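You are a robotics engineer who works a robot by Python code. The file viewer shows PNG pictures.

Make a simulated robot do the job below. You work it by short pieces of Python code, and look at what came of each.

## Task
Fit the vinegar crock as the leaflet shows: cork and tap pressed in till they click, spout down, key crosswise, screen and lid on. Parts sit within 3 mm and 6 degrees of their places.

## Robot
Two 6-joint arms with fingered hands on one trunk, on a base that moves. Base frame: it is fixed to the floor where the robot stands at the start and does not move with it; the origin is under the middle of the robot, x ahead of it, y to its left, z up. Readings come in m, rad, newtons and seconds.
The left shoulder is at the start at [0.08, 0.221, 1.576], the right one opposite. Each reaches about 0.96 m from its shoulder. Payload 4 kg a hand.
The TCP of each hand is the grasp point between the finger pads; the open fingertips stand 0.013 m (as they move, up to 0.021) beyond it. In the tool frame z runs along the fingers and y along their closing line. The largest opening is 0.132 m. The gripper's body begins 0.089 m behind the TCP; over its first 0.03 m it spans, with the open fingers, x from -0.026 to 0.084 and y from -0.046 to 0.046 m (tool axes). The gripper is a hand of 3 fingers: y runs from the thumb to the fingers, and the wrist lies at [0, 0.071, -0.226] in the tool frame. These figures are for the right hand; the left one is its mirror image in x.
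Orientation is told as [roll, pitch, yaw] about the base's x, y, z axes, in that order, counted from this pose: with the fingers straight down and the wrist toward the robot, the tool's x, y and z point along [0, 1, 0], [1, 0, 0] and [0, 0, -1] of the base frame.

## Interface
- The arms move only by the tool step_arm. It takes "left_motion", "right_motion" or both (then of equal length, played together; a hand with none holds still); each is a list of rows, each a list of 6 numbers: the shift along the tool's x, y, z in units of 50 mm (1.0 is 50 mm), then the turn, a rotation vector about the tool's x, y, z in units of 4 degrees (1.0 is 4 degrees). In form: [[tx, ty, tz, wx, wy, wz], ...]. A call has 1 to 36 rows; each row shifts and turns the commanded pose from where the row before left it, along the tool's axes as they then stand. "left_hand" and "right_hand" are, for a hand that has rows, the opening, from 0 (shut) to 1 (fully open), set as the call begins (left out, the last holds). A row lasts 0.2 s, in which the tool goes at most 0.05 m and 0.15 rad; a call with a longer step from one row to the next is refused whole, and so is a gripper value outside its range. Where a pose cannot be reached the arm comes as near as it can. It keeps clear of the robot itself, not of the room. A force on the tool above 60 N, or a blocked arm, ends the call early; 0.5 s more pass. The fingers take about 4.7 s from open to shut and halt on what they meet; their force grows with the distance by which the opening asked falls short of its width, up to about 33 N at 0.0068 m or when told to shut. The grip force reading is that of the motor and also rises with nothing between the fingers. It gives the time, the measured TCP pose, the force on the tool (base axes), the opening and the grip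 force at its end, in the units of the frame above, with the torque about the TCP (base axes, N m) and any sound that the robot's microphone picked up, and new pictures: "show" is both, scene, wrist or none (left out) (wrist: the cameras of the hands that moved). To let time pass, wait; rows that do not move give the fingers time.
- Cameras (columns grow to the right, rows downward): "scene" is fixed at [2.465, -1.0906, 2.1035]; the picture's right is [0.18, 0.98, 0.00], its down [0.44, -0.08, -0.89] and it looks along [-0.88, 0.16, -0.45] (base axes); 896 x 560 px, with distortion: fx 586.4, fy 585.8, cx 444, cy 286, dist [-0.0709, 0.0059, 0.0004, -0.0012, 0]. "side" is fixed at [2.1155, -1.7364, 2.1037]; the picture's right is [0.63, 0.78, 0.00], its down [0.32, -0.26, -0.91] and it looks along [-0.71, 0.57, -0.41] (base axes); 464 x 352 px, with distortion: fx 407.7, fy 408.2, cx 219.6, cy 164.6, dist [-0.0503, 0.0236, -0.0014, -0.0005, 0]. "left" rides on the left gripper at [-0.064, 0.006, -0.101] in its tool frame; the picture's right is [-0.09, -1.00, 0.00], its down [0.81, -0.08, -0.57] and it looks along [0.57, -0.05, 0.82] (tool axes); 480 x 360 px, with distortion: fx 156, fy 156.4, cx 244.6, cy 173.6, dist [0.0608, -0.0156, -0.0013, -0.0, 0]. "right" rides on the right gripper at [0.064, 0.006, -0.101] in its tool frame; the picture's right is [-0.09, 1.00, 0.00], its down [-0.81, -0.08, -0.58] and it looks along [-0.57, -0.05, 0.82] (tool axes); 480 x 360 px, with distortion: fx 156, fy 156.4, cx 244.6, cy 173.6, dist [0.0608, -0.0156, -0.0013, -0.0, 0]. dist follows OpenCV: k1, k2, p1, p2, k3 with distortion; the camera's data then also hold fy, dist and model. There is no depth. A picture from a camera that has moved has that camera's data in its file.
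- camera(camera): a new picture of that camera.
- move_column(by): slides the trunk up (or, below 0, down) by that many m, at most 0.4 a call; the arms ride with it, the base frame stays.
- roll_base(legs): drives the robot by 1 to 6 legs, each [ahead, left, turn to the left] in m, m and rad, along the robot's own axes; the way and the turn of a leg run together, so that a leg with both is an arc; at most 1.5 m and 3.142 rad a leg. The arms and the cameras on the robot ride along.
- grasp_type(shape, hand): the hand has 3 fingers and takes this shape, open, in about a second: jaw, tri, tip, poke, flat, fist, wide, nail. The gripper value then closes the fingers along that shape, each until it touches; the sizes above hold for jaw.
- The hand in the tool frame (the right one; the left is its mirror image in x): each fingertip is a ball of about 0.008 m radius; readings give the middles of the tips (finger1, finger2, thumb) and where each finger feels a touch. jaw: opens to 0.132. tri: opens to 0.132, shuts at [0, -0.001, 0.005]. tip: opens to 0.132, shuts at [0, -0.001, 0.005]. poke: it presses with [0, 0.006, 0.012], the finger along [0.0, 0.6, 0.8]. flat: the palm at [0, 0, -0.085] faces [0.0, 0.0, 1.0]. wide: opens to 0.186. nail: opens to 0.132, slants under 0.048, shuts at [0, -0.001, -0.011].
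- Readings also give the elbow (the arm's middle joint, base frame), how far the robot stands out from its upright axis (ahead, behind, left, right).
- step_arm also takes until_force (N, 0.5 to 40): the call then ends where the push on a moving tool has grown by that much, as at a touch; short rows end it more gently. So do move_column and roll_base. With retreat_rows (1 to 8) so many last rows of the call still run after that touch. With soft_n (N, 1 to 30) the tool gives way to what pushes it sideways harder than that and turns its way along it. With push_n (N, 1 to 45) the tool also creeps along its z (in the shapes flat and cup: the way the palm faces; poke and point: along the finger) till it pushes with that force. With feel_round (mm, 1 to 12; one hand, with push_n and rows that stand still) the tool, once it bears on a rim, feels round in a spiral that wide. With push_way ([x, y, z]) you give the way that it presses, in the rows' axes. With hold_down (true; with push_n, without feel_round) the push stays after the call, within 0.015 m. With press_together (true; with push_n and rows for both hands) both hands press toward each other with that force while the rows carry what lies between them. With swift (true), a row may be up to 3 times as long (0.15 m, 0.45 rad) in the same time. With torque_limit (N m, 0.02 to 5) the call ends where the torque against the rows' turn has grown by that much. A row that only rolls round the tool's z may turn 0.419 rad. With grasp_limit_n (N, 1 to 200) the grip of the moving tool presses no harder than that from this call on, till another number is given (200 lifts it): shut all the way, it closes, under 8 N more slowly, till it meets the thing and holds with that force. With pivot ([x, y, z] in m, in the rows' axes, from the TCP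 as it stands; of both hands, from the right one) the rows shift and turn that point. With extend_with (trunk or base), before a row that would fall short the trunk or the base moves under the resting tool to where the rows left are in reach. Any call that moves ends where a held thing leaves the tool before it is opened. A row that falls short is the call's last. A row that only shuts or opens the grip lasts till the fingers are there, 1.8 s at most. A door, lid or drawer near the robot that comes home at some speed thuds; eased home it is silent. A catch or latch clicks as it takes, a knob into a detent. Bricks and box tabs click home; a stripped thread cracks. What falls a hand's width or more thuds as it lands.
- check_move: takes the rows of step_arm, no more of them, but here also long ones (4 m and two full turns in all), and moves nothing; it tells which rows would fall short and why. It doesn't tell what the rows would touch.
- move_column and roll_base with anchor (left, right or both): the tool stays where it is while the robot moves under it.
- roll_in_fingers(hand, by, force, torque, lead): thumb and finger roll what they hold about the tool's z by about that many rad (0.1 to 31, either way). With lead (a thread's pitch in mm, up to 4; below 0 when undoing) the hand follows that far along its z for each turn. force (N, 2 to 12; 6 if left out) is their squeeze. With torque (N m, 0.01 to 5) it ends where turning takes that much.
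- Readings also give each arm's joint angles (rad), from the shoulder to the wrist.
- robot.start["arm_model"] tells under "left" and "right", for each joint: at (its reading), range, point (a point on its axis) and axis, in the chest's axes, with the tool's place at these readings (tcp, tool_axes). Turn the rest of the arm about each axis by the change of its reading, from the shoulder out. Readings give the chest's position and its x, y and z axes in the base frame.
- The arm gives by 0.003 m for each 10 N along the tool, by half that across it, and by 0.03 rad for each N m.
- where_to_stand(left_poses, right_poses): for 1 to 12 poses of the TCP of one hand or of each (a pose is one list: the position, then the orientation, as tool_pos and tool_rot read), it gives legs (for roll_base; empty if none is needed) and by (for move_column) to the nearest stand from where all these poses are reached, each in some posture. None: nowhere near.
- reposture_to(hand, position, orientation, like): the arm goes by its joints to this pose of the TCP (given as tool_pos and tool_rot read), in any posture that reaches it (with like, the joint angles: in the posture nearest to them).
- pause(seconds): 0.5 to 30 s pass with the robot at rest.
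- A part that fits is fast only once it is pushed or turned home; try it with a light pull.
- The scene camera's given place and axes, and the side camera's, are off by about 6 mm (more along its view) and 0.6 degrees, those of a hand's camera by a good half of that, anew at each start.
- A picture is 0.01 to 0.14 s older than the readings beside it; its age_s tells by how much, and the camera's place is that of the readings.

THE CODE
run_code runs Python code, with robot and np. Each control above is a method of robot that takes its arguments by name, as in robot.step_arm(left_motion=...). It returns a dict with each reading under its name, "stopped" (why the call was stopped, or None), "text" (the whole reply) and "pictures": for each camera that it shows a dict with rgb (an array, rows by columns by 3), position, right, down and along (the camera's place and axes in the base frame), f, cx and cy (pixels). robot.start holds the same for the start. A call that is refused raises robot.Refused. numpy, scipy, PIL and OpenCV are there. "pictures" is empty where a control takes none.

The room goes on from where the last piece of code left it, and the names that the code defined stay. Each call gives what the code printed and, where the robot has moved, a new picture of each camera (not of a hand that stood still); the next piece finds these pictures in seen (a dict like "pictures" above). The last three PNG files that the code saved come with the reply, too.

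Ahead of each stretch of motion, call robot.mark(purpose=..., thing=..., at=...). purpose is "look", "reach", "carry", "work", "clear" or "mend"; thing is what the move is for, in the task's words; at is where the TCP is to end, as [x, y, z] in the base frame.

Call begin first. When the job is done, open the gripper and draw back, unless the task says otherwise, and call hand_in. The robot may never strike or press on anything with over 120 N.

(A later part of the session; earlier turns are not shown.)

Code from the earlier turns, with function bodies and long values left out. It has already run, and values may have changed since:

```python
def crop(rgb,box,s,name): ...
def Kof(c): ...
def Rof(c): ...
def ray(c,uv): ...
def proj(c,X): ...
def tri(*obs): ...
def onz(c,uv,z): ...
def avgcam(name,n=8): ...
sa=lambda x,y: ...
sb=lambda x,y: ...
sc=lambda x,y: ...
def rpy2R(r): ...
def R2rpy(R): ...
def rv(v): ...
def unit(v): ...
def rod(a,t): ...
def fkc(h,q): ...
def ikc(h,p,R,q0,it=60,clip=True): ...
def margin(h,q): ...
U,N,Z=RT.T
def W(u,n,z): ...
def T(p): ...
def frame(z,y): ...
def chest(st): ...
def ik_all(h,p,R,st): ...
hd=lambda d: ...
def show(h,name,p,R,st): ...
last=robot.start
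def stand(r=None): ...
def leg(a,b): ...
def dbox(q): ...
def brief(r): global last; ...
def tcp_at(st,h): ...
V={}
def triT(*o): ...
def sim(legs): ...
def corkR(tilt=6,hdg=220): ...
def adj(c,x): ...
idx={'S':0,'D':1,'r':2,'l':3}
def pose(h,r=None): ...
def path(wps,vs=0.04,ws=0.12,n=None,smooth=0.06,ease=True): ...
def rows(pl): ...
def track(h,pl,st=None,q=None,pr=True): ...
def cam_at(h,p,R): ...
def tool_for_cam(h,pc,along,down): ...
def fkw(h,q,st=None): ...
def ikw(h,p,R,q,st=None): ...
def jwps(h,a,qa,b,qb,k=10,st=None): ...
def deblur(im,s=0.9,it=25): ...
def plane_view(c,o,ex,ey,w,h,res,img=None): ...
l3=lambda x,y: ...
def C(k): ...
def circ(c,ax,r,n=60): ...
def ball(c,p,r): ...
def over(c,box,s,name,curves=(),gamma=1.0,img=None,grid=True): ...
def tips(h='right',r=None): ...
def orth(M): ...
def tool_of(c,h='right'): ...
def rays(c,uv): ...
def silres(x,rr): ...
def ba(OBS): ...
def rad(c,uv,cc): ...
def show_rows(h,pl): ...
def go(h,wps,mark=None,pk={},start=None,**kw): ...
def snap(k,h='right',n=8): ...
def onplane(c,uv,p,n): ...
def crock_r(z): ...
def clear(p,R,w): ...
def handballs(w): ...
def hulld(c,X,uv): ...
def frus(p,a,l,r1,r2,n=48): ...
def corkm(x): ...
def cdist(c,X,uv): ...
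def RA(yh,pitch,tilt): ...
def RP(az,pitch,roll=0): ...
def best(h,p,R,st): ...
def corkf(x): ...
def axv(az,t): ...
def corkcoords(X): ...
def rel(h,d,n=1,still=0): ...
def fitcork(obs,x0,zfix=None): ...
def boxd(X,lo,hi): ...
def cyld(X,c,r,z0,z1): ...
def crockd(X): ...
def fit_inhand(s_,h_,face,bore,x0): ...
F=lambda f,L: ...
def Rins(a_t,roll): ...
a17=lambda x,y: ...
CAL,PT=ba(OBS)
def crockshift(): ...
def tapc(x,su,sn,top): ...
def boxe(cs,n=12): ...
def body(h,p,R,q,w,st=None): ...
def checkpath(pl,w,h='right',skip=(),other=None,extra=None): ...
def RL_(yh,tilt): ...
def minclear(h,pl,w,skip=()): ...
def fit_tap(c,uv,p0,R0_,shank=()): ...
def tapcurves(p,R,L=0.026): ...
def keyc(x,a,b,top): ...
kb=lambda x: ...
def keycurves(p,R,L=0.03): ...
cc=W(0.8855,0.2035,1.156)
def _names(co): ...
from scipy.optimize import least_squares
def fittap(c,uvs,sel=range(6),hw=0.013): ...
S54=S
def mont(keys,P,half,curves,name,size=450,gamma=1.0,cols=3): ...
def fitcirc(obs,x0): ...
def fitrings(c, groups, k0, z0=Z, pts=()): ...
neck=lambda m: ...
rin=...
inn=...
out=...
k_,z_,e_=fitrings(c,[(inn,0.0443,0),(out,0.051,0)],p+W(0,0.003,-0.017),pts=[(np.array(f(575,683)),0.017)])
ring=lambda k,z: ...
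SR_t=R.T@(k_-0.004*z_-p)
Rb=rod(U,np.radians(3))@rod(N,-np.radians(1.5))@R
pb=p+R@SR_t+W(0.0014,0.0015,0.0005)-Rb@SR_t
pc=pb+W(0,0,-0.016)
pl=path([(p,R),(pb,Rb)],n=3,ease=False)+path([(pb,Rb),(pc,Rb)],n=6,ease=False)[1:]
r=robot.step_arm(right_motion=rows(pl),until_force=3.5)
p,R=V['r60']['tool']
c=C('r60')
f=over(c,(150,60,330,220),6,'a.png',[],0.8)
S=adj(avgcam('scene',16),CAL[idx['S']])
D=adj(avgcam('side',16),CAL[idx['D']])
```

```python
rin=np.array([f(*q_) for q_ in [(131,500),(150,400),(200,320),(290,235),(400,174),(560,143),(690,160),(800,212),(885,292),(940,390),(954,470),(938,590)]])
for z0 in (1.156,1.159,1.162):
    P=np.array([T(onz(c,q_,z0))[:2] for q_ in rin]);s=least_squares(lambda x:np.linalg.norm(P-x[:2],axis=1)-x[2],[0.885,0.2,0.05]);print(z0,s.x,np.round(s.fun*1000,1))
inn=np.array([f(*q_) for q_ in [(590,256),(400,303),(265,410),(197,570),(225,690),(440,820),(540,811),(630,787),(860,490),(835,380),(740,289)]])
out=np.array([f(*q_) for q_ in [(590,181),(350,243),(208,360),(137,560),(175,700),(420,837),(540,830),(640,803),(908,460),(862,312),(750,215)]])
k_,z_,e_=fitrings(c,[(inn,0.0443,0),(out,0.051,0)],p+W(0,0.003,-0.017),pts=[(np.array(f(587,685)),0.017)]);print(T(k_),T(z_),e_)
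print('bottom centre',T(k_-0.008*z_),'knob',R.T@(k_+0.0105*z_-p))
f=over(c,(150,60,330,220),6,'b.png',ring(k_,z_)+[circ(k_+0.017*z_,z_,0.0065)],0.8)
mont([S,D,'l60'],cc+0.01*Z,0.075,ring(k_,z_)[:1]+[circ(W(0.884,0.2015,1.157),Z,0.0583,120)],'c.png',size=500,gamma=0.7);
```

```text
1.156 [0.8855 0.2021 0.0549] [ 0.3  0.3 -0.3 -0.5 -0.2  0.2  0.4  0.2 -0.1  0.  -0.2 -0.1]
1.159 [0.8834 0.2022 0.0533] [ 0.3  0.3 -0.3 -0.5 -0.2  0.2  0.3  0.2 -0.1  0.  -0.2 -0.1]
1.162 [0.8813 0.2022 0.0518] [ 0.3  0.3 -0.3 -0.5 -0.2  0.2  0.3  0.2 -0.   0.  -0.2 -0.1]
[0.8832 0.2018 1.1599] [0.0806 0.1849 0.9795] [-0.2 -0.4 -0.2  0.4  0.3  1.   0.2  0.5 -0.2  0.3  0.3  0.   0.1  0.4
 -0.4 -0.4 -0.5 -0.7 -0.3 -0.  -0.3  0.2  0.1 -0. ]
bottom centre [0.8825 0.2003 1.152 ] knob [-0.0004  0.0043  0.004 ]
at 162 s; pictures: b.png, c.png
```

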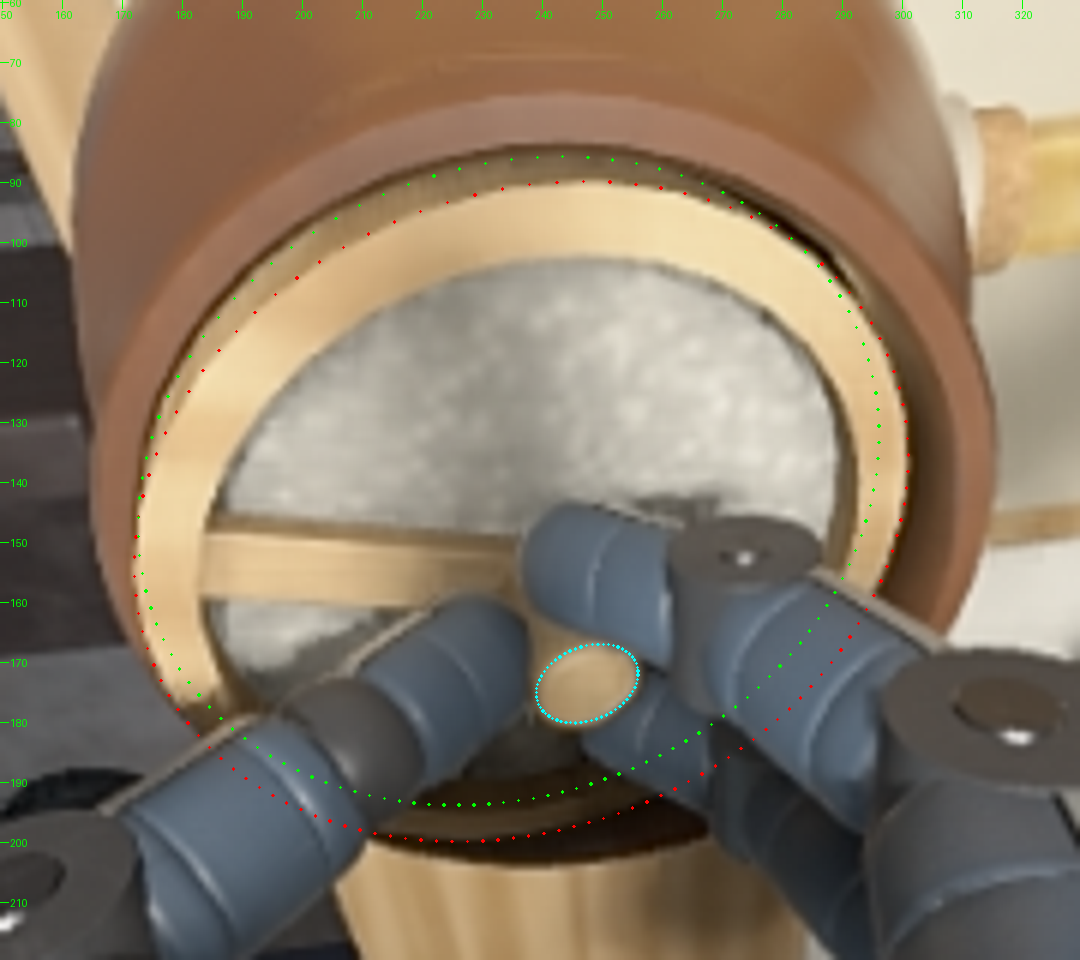

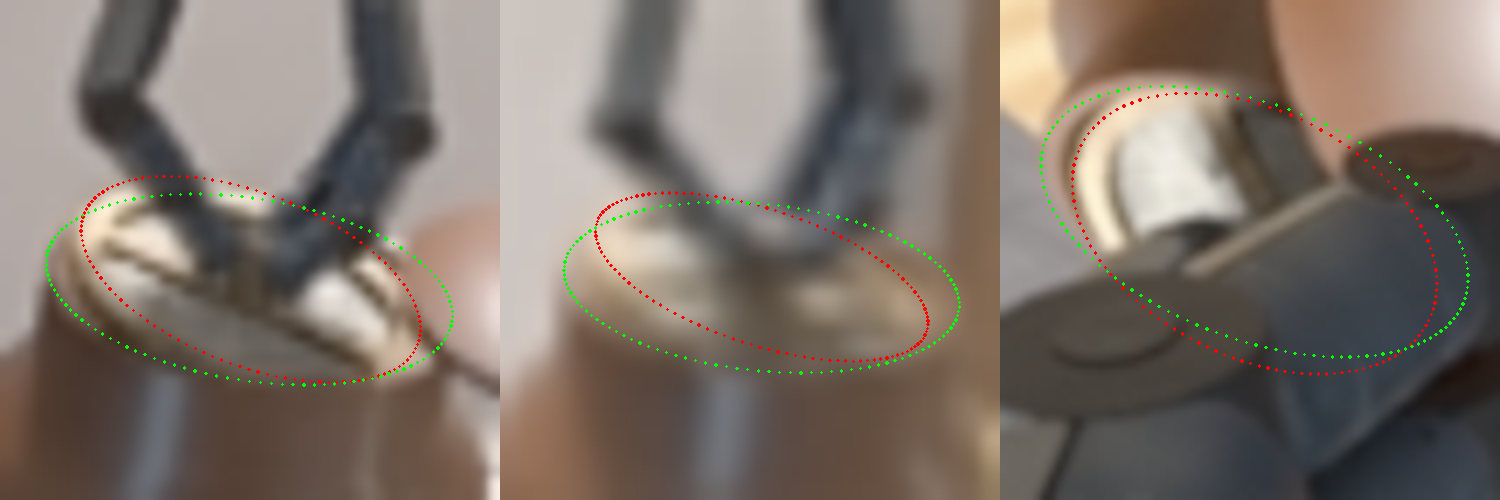

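```python
SR_t=R.T@(k_-0.005*z_-p)
Rb=rv(0.6*np.cross(z_,Z))@R
pb=p+R@SR_t+W(0.0032,0.0007,0.0)-Rb@SR_t
pc=pb+W(0,0,-0.014)
pl=path([(p,R),(pb,Rb)],n=3,ease=False)+path([(pb,Rb),(pc,Rb)],n=6,ease=False)[1:]
ck=robot.check_move(right_motion=rows(pl))['text'];print(ck)
if 'fall short' not in ck:
    robot.mark(purpose='carry',thing='screen',at=[float(v) for v in pc])
    r=robot.step_arm(right_motion=rows(pl),until_force=5);brief(r)
    snap('r61');p,R=V['r61']['tool'];c=C('r61');print(last['right_fingertips'],T(pc))
    f=over(c,(150,60,330,220),6,'a.png',[],0.8)
    S=adj(avgcam('scene',16),CAL[idx['S']]);D=adj(avgcam('side',16),CAL[idx['D']]);snap('l61','left')
    mont([S,D,'l61'],cc+0.01*Z,0.075,[],'c.png',size=500,gamma=0.7);
```

```text
every row is in reach
right fingertips at the last pose, as now bent (base frame): [[0.887, -0.14, 1.153], [0.91, -0.145, 1.156], [0.891, -0.159, 1.154]]
stopped: stopped in row 8 (right hand): the force on the tool changed by as much as was asked; the commanded pose now lies on the row's line, as far along as the tool got t 164.0 stand [  0.792   0.904 -82.934   1.571]
left T [1.0979 0.2698 1.302 ] F [ 0.1  0.2 -1.6] M [-0.   -0.02 -0.02] w 0.0236 g 19.6 q [-0.012, 0.576, 0.0, 1.878, -0.384, -1.759, -2.295]
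right T [0.8839 0.1959 1.1679] F [-2.4 -0.3  0.5] M [0.01 0.01 0.03] w 0.0023 g 9.4 q [-0.316, 0.778, 0.0, 1.114, -0.11, -1.356, -2.649]
left_touch [[-0.0077, 0.0141, 0.0058], [0.009, 0.0163, 0.0031], [-0.0001, -0.0125, 0.003]]
right_touch [[0.006, 0.0052, 0.0065], [-0.0072, 0.0081, 0.0035], [-0.0009, -0.0031, 0.0049]]
right joints allow a turn about the tool's z of [1.222, -0.349]
stopped in row 8 (right hand) the force on the tool changed by as much as was asked; the commanded pose now lies on the row's line, as far along as the tool got
pose cam-vs-reading [0.0011 0.0012 0.0013] mean [0.8844 0.1965 1.1686]
[[0.0118, 0.006, 0.0052], [-0.0122, 0.0105, 0.0055], [0.0001, -0.0091, 0.0041]] [0.8856 0.1978 1.1595]
pose cam-vs-reading [ 0.0008 -0.0018  0.0011] mean [1.0983 0.2689 1.3026]
at 164 s; pictures: scene, right, side, a.png, c.png
```

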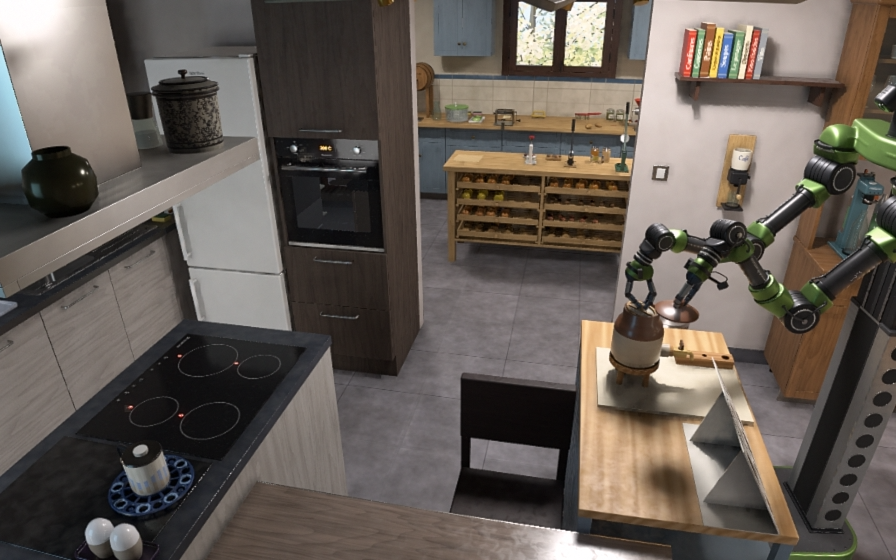

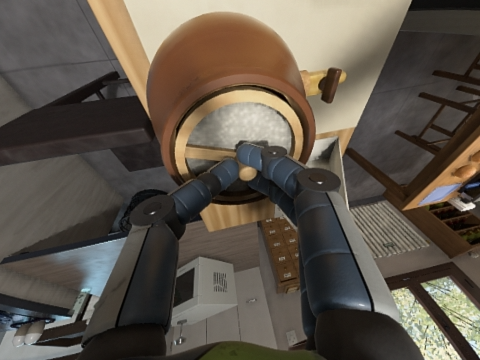

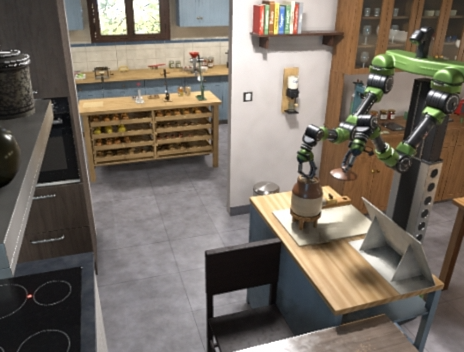

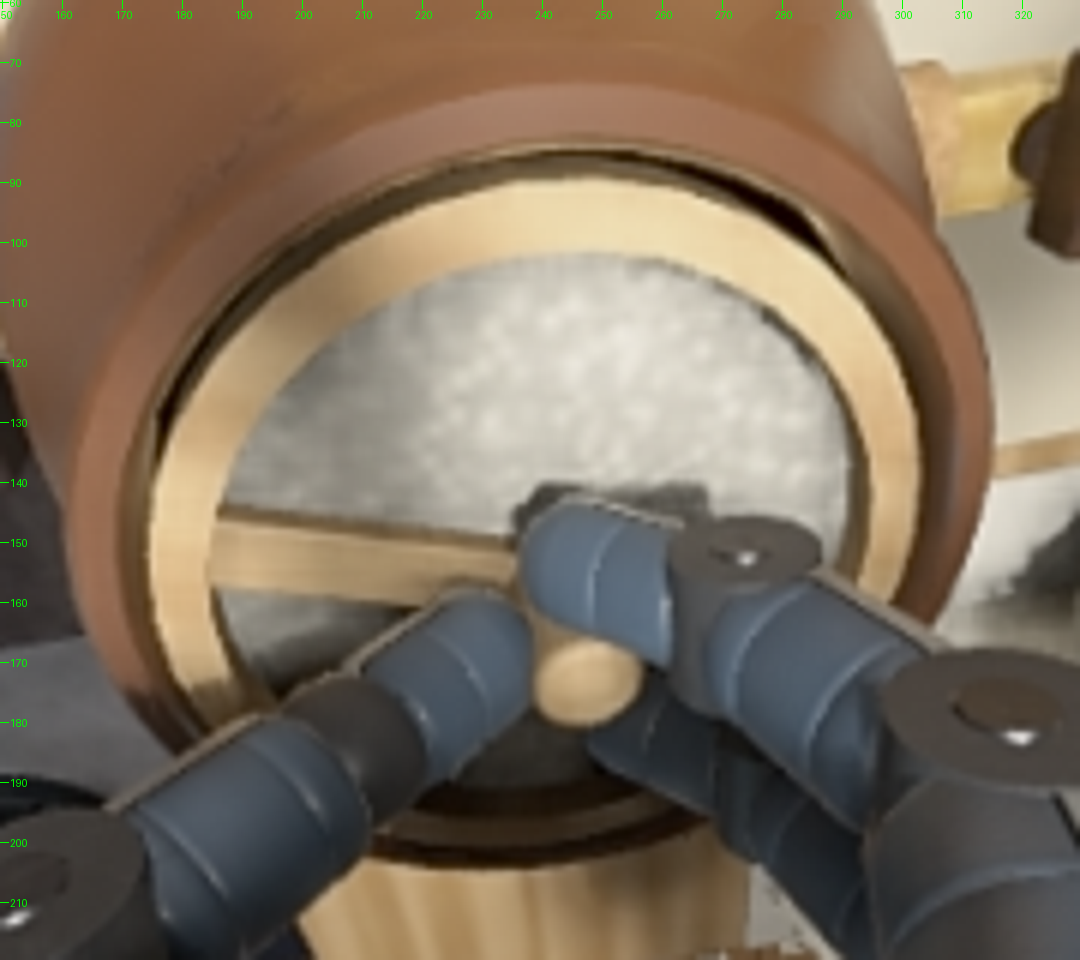

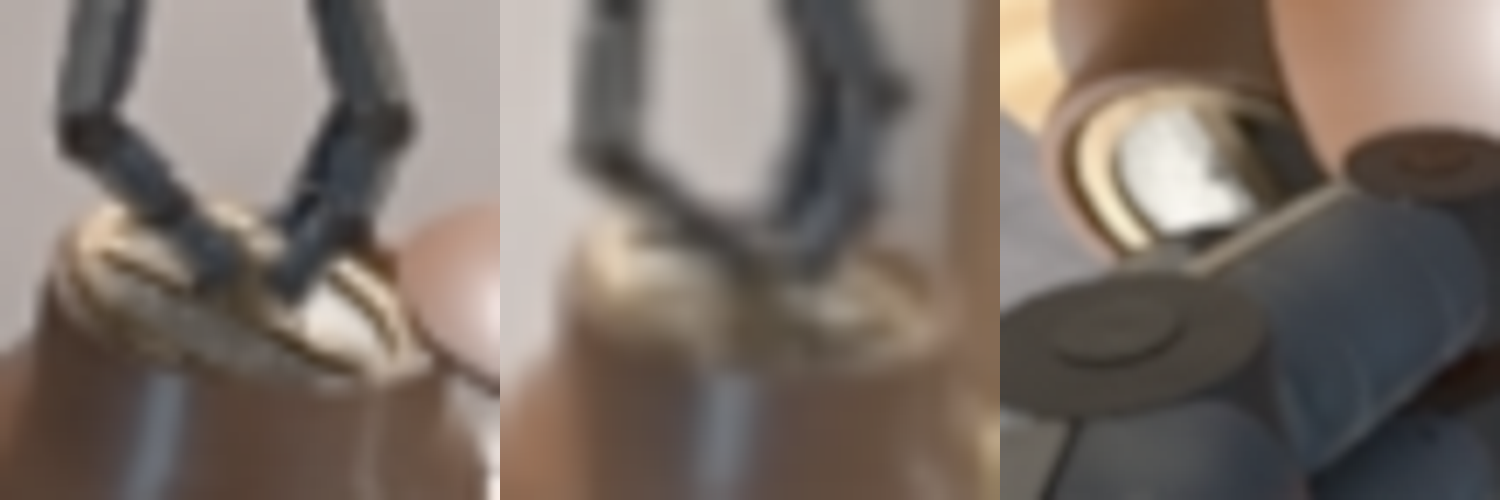

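```python
rin=np.array([f(*q_) for q_ in [(117,540),(140,400),(195,308),(290,222),(400,165),(580,134),(700,153),(810,207),(890,285),(943,380),(955,460),(925,590),(135,660)]])
for z0 in (1.156,1.159,1.162):
    P=np.array([T(onz(c,q_,z0))[:2] for q_ in rin]);s=least_squares(lambda x:np.linalg.norm(P-x[:2],axis=1)-x[2],[0.885,0.2,0.05]);print(z0,s.x,np.round(s.fun*1000,1))
inn=np.array([f(*q_) for q_ in [(580,251),(400,291),(268,400),(209,560),(243,690),(450,814),(540,816),(640,802),(869,490),(838,375),(740,283)]])
out=np.array([f(*q_) for q_ in [(580,178),(350,237),(212,352),(149,555),(188,692),(440,836),(540,839),(650,822),(920,470),(872,315),(750,213)]])
k_,z_,e_=fitrings(c,[(inn,0.0443,0),(out,0.051,0)],p+W(0,0.003,-0.017),pts=[(np.array(f(588,683)),0.017)]);print(T(k_),T(z_),e_)
print('bottom centre',T(k_-0.008*z_),'knob',R.T@(k_+0.0105*z_-p))
f=over(c,(150,60,330,220),6,'b.png',ring(k_,z_)+[circ(k_+0.017*z_,z_,0.0065)],0.8)
mont([S,D,'l61'],cc+0.01*Z,0.075,ring(k_,z_)[:1]+[circ(W(0.884,0.2015,1.157),Z,0.0583,120)],'c.png',size=500,gamma=0.7);
```

```text
1.156 [0.8846 0.2013 0.0541] [-0.7 -0.   0.2  0.3  0.3  0.2  0.  -0.4 -0.6  0.   0.3  0.2  0.3]
1.159 [0.8822 0.201  0.0525] [-0.7 -0.   0.2  0.2  0.3  0.2  0.  -0.3 -0.6  0.   0.3  0.2  0.3]
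1.162 [0.8798 0.2006 0.0508] [-0.7 -0.   0.2  0.2  0.3  0.2  0.  -0.3 -0.6  0.   0.3  0.2  0.3]
[0.8854 0.2015 1.1545] [-0.0212  0.008   0.9997] [-0.2  0.2  0.   0.   0.2 -0.1 -0.1  1.2 -0.7  0.2  0.7 -0.3 -0.1  0.5
 -0.3  0.  -1.  -0.6  0.7 -0.4 -0.1  0.1 -0.6 -0.5]
bottom centre [0.8856 0.2015 1.1465] knob [-0.0001  0.0044  0.0044]
at 164 s; pictures: b.png, c.png
```

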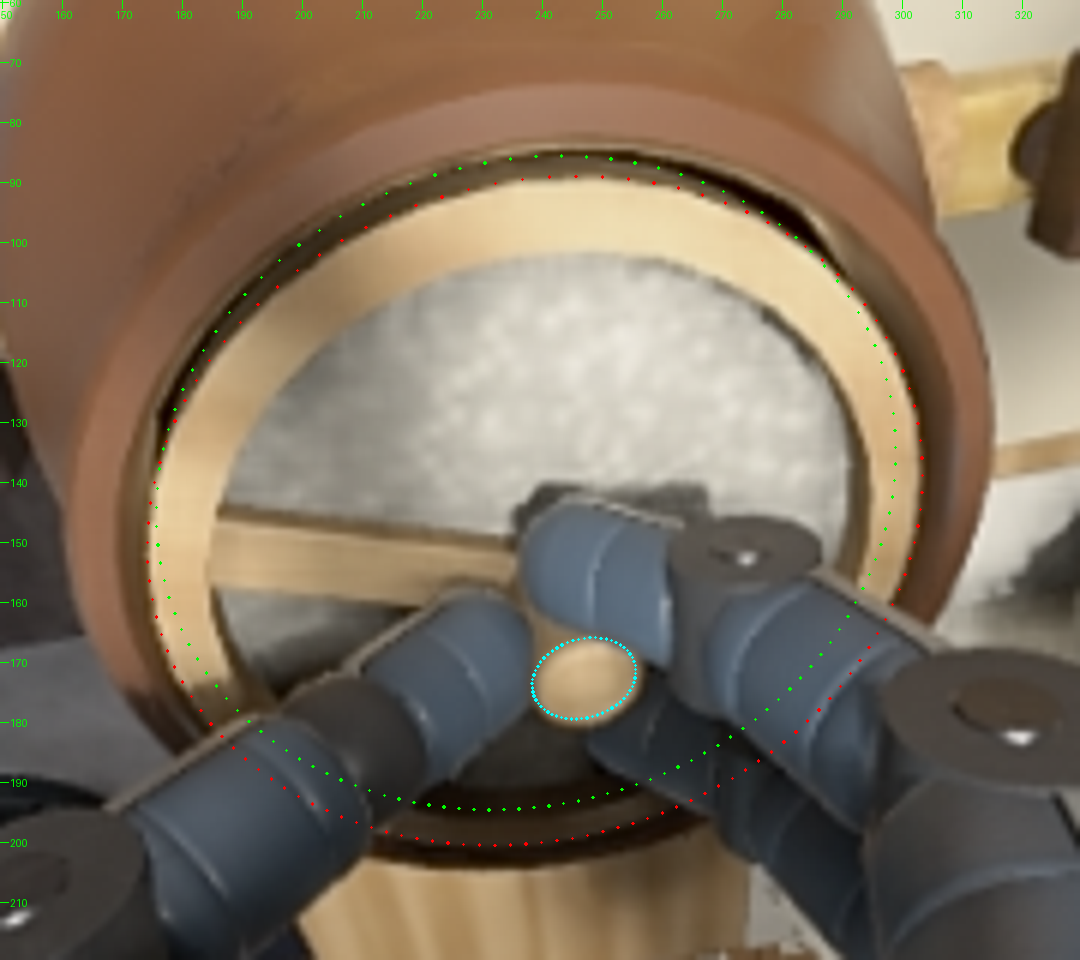

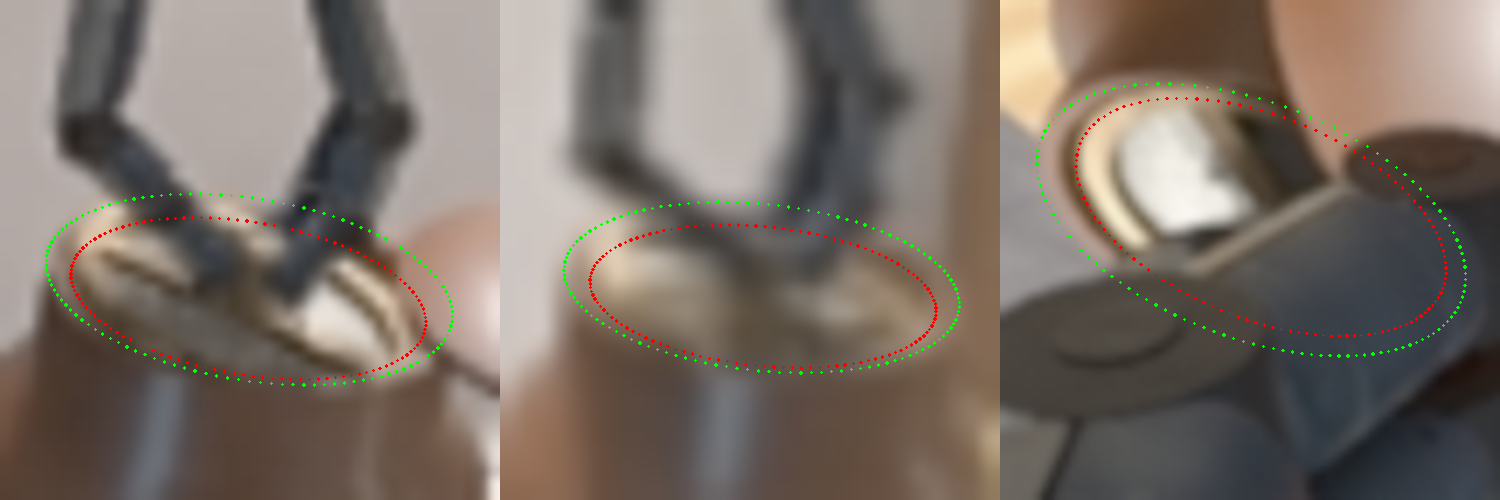

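```python
b1=onplane(c,f(212,556),k_,z_);bd=unit(b1-k_);print(T(bd))
def barc(k,z,bd): 
    bd=unit(bd-z*(bd@z));s_=np.cross(z,bd)*0.004
    return np.vstack([np.linspace(k+bd*0.044+s_,k-bd*0.044+s_,30),np.linspace(k+bd*0.044-s_,k-bd*0.044-s_,30)])
o=fitrings(c,[(rin,0.0535,0)],W(0.884,0.2015,1.157));print(T(o[0]),T(o[1]),o[2])
z4=unit(W(0.0,0.12,1))
mont([S,D,'l61'],cc+0.0*Z,0.07,[circ(k_-0.002*Z,z_,0.051,120),circ(k_-0.002*Z,z_,0.0443,120),barc(k_-0.002*Z,z_,bd)],'b.png',size=600,gamma=0.7);
mont([S,D,'l61'],cc+0.0*Z,0.07,[circ(k_-0.002*Z,z4,0.051,120),circ(k_-0.002*Z,z4,0.0443,120),barc(k_-0.002*Z,z4,bd)],'c.png',size=600,gamma=0.7);
mont([S,S54],cc+0.0*Z,0.07,[],'a.png',size=600,gamma=0.8);
```

```text
[-0.3598 -0.933  -0.0001]
[0.884  0.2011 1.1572] [-0.0449 -0.0079  0.999 ] [-0.8  0.1  0.2  0.   0.   0.1 -0.  -0.3 -0.4  0.5  0.5 -0.5  0.6]
at 164 s; pictures: b.png, c.png, a.png
```

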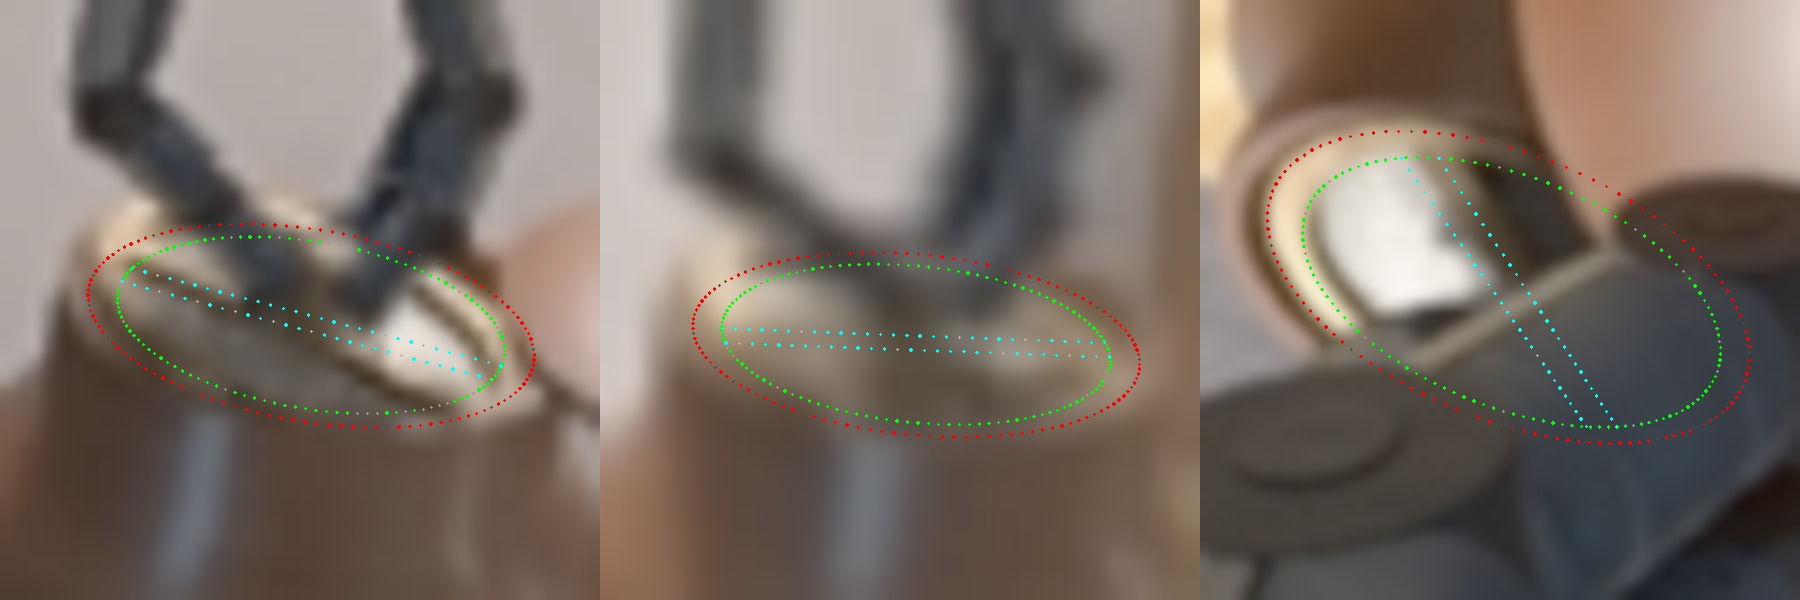

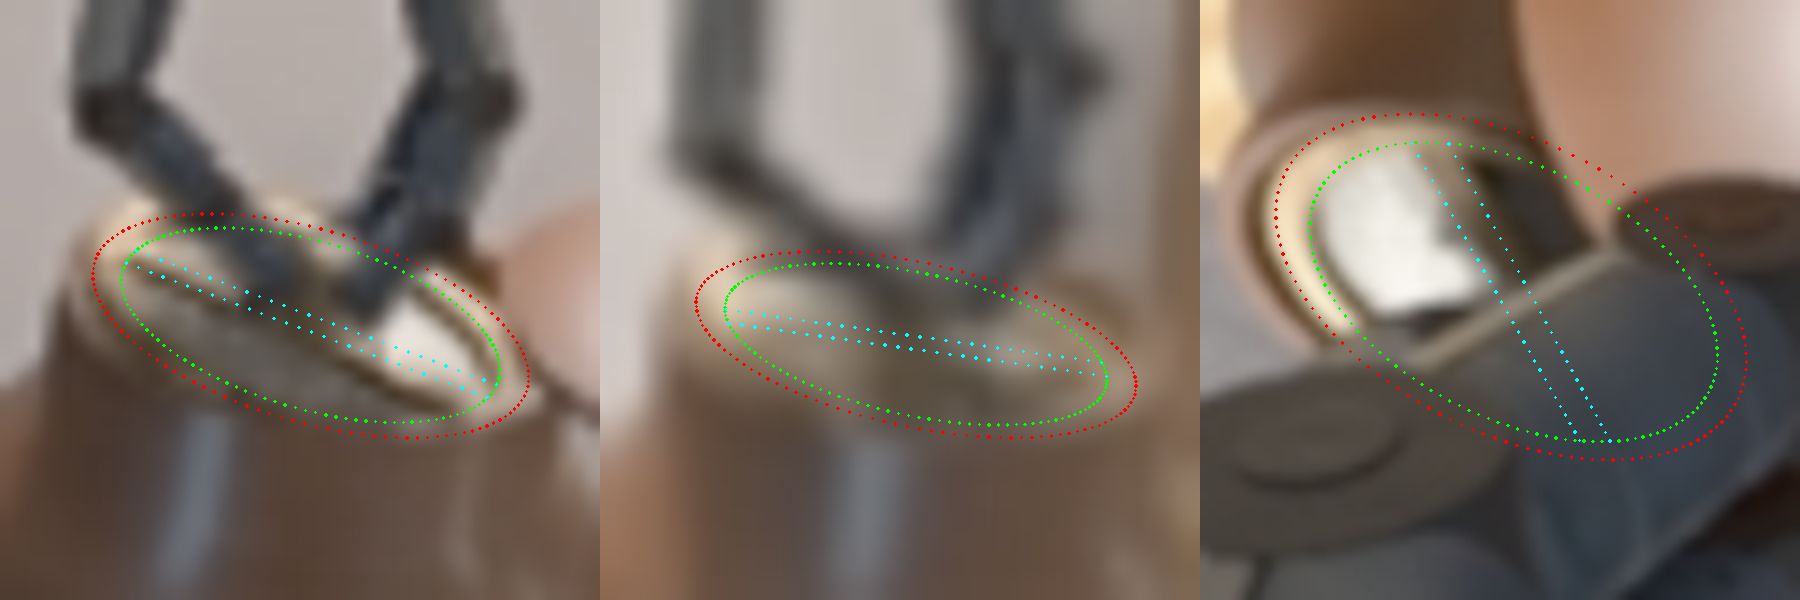

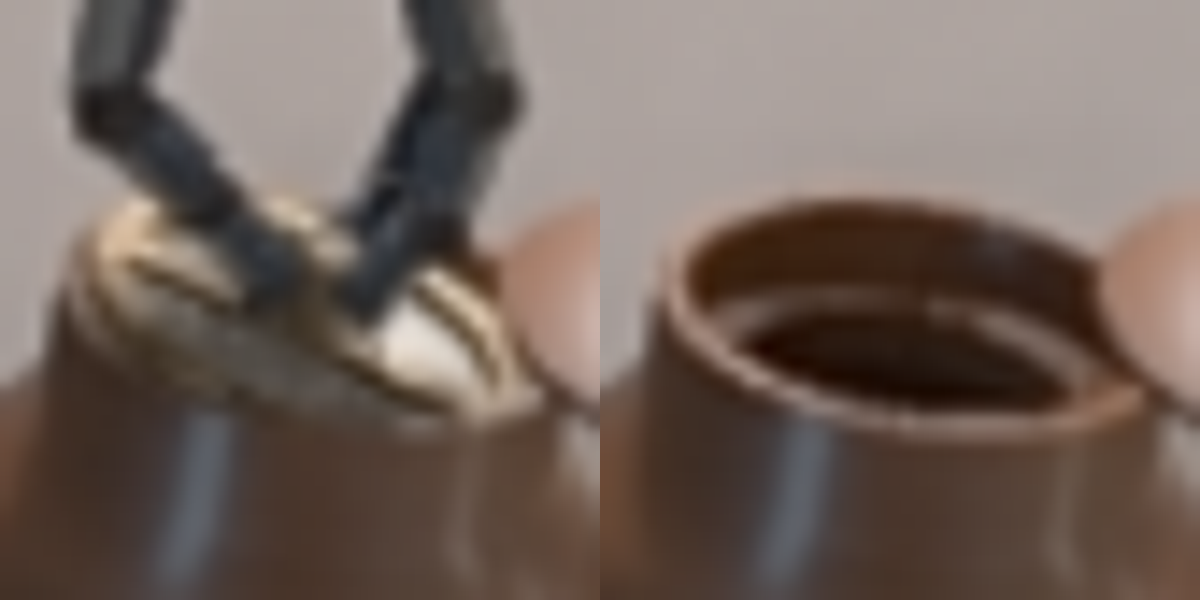

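```python
for nm in ('scene','side','right','left'):
    q_=robot.camera(camera=nm);print(nm,{k:v for k,v in q_['pictures'][nm].items() if 'age' in k},q_['text'][:200])
r=robot.pause(seconds=0.5);brief(r)
snap('r62');p,R=V['r62']['tool'];c=C('r62')
f=over(c,(150,60,330,220),6,'a.png',[],0.8)
S=adj(avgcam('scene',16),CAL[idx['S']]);D=adj(avgcam('side',16),CAL[idx['D']]);snap('l62','left')
mont([S,D,'l62'],cc,0.07,[],'c.png',size=600,gamma=0.7);
```

```text
scene {'age_s': 0.092} taken
side {'age_s': 0.088} taken
right {'age_s': 0.045} taken
left {'age_s': 0.038} taken
stopped: None t 164.6 stand [  0.792   0.904 -82.934   1.571]
left T [1.0973 0.2705 1.3027] F [-0.5  0.2 -1.1] M [0.01 0.03 0.01] w 0.0236 g 19.9 q [-0.012, 0.574, 0.0, 1.881, -0.384, -1.761, -2.295]
right T [0.8841 0.1969 1.1692] F [-0.8 -0.7 -0.3] M [-0.    0.01 -0.01] w 0.0027 g 6.6 q [-0.318, 0.777, 0.0, 1.115, -0.108, -1.358, -2.649]
left_mean force [0.18, 0.2, -1.93]
left_touch [[-0.0076, 0.014, 0.0053], [0.0095, 0.0157, 0.0042], [-0.0007, -0.0122, 0.0029]]
right_mean force [-1.31, 0.23, -0.07]
right_touch [[0.0057, 0.0042, 0.0066], [-0.0073, 0.0071, 0.0042], [-0.0009, -0.0043, 0.0049]]
pose cam-vs-reading [0.0008 0.0007 0.0006] mean [0.8846 0.1973 1.1695]
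pose cam-vs-reading [ 0.0001 -0.0014  0.0004] mean [1.0974 0.2699 1.3029]
at 165 s; pictures: scene, side, a.png, c.png
```

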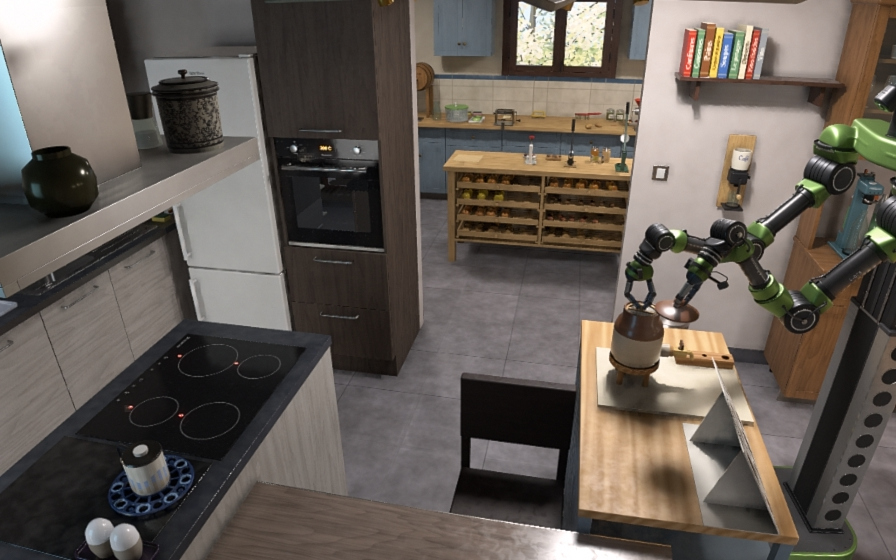

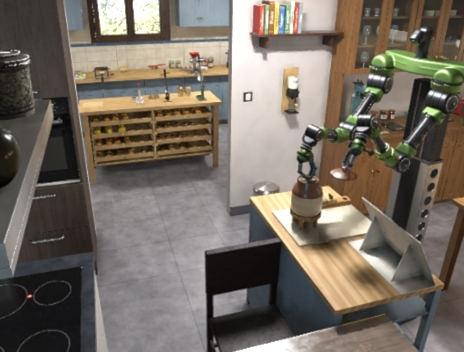

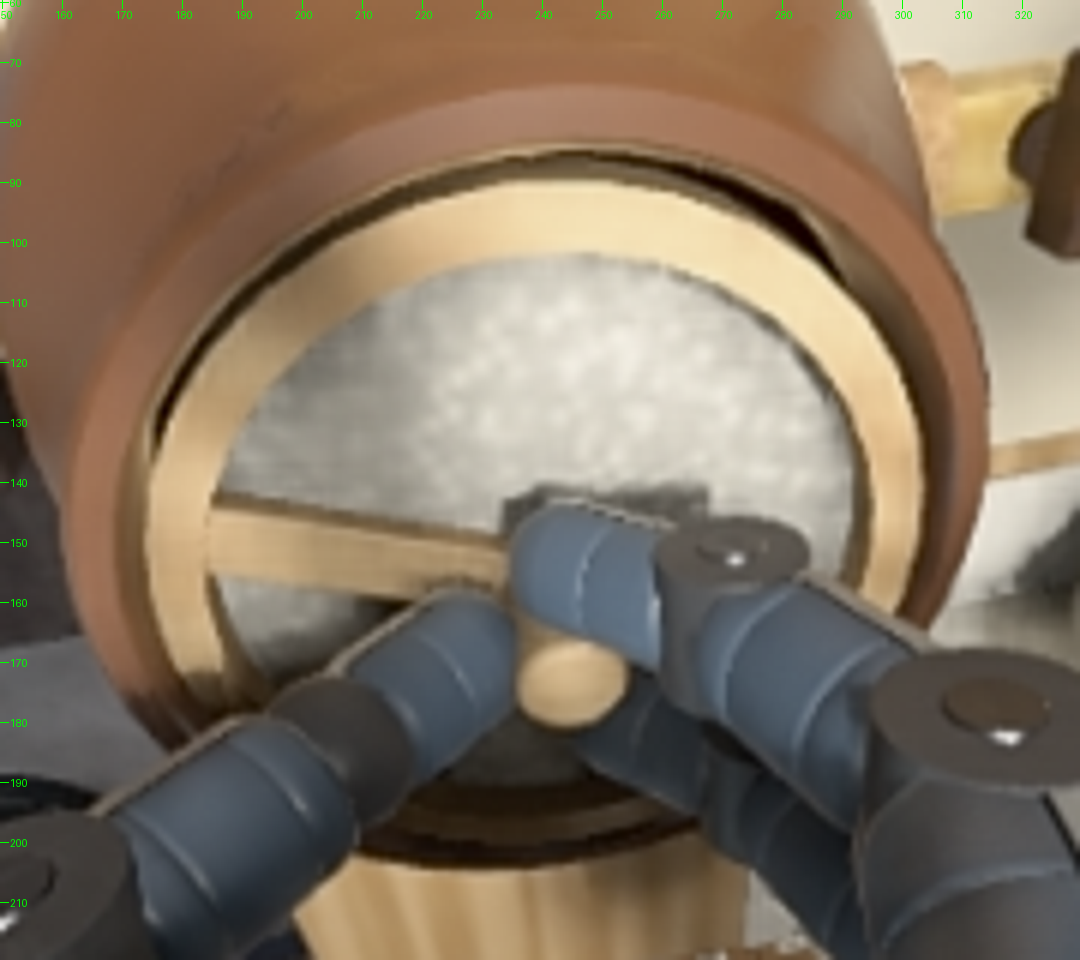

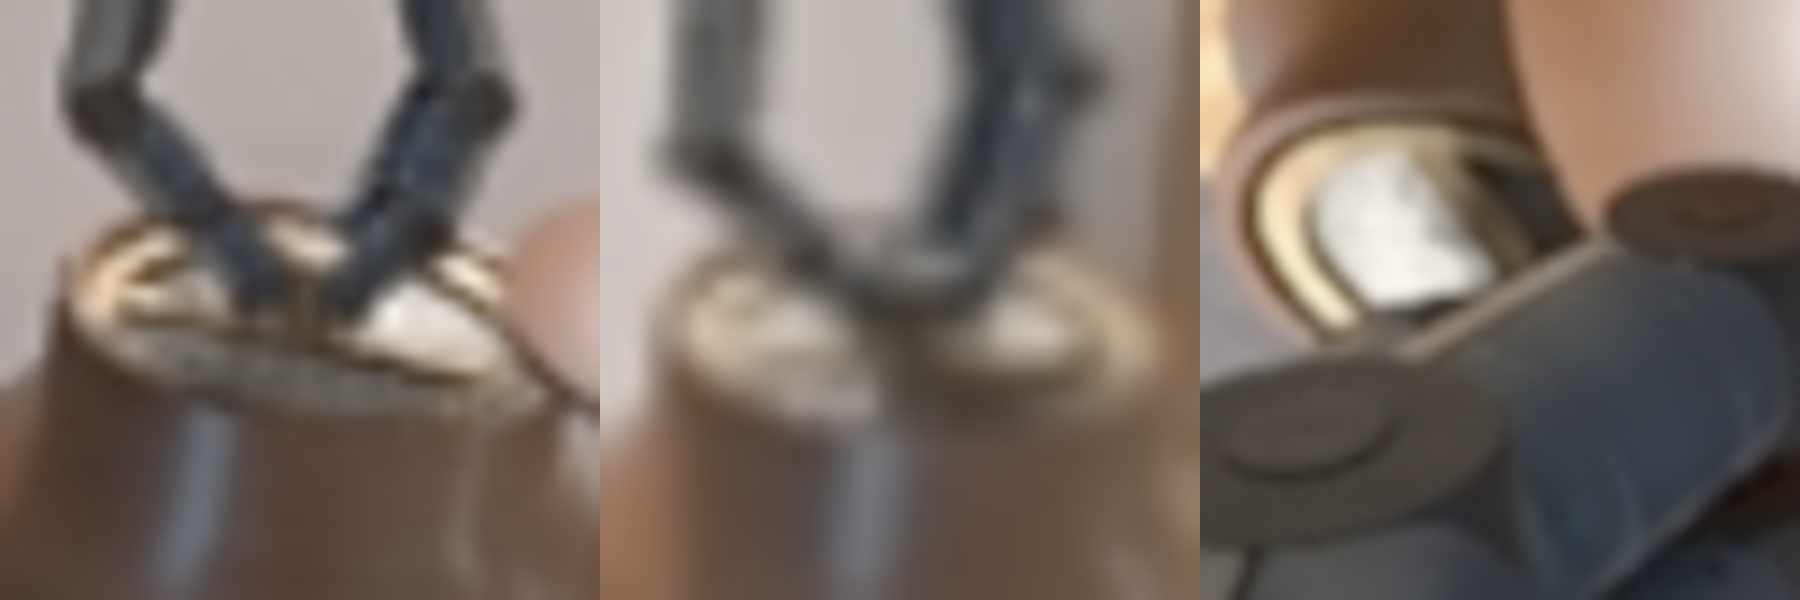

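```python
robot.mark(purpose='carry',thing='screen',at=[float(v) for v in p+W(-0.001,0,-0.009)])
r=robot.step_arm(right_motion=rel('right',W(-0.001,0,-0.001),1)+rel('right',W(0,0,-0.013),6,2),until_force=4);brief(r)
snap('r63');p,R=V['r63']['tool'];c=C('r63')
f=over(c,(150,60,330,220),6,'a.png',[],0.8)
S=adj(avgcam('scene',16),CAL[idx['S']]);D=adj(avgcam('side',16),CAL[idx['D']]);snap('l63','left')
mont([S,D,'l63'],cc,0.07,[],'c.png',size=600,gamma=0.7);
```

```text
stopped: stopped in row 8 (right hand): the force on the tool changed by as much as was asked; the commanded pose now lies on the row's line, as far along as the tool got t 166.7 stand [  0.792   0.904 -82.934   1.571]
left T [1.0971 0.2698 1.3033] F [-0.6  1.2 -2.5] M [-0.    0.03 -0.01] w 0.0236 g 19.7 q [-0.012, 0.576, 0.0, 1.88, -0.384, -1.761, -2.295]
right T [0.8843 0.1956 1.1586] F [-1.2  0.2 -0.2] M [-0.01  0.04  0.01] w 0.0024 g 8.1 q [-0.318, 0.771, 0.0, 1.098, -0.112, -1.335, -2.646]
left_touch [[-0.008, 0.0135, 0.0057], [0.0087, 0.0162, 0.0043], [-0.0001, -0.0123, 0.0032]]
right_touch [[0.0059, 0.0032, 0.0092], [-0.0074, 0.0064, 0.0036], [-0.0006, -0.0043, 0.0058]]
right joints allow a turn about the tool's z of [1.047, -0.349]
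stopped in row 8 (right hand) the force on the tool changed by as much as was asked; the commanded pose now lies on the row's line, as far along as the tool got
pose cam-vs-reading [0.0009 0.003  0.0003] mean [0.8847 0.1971 1.1587]
pose cam-vs-reading [ 0.0018 -0.0014 -0.0007] mean [1.098  0.2691 1.3029]
at 167 s; pictures: scene, right, side, a.png, c.png
```

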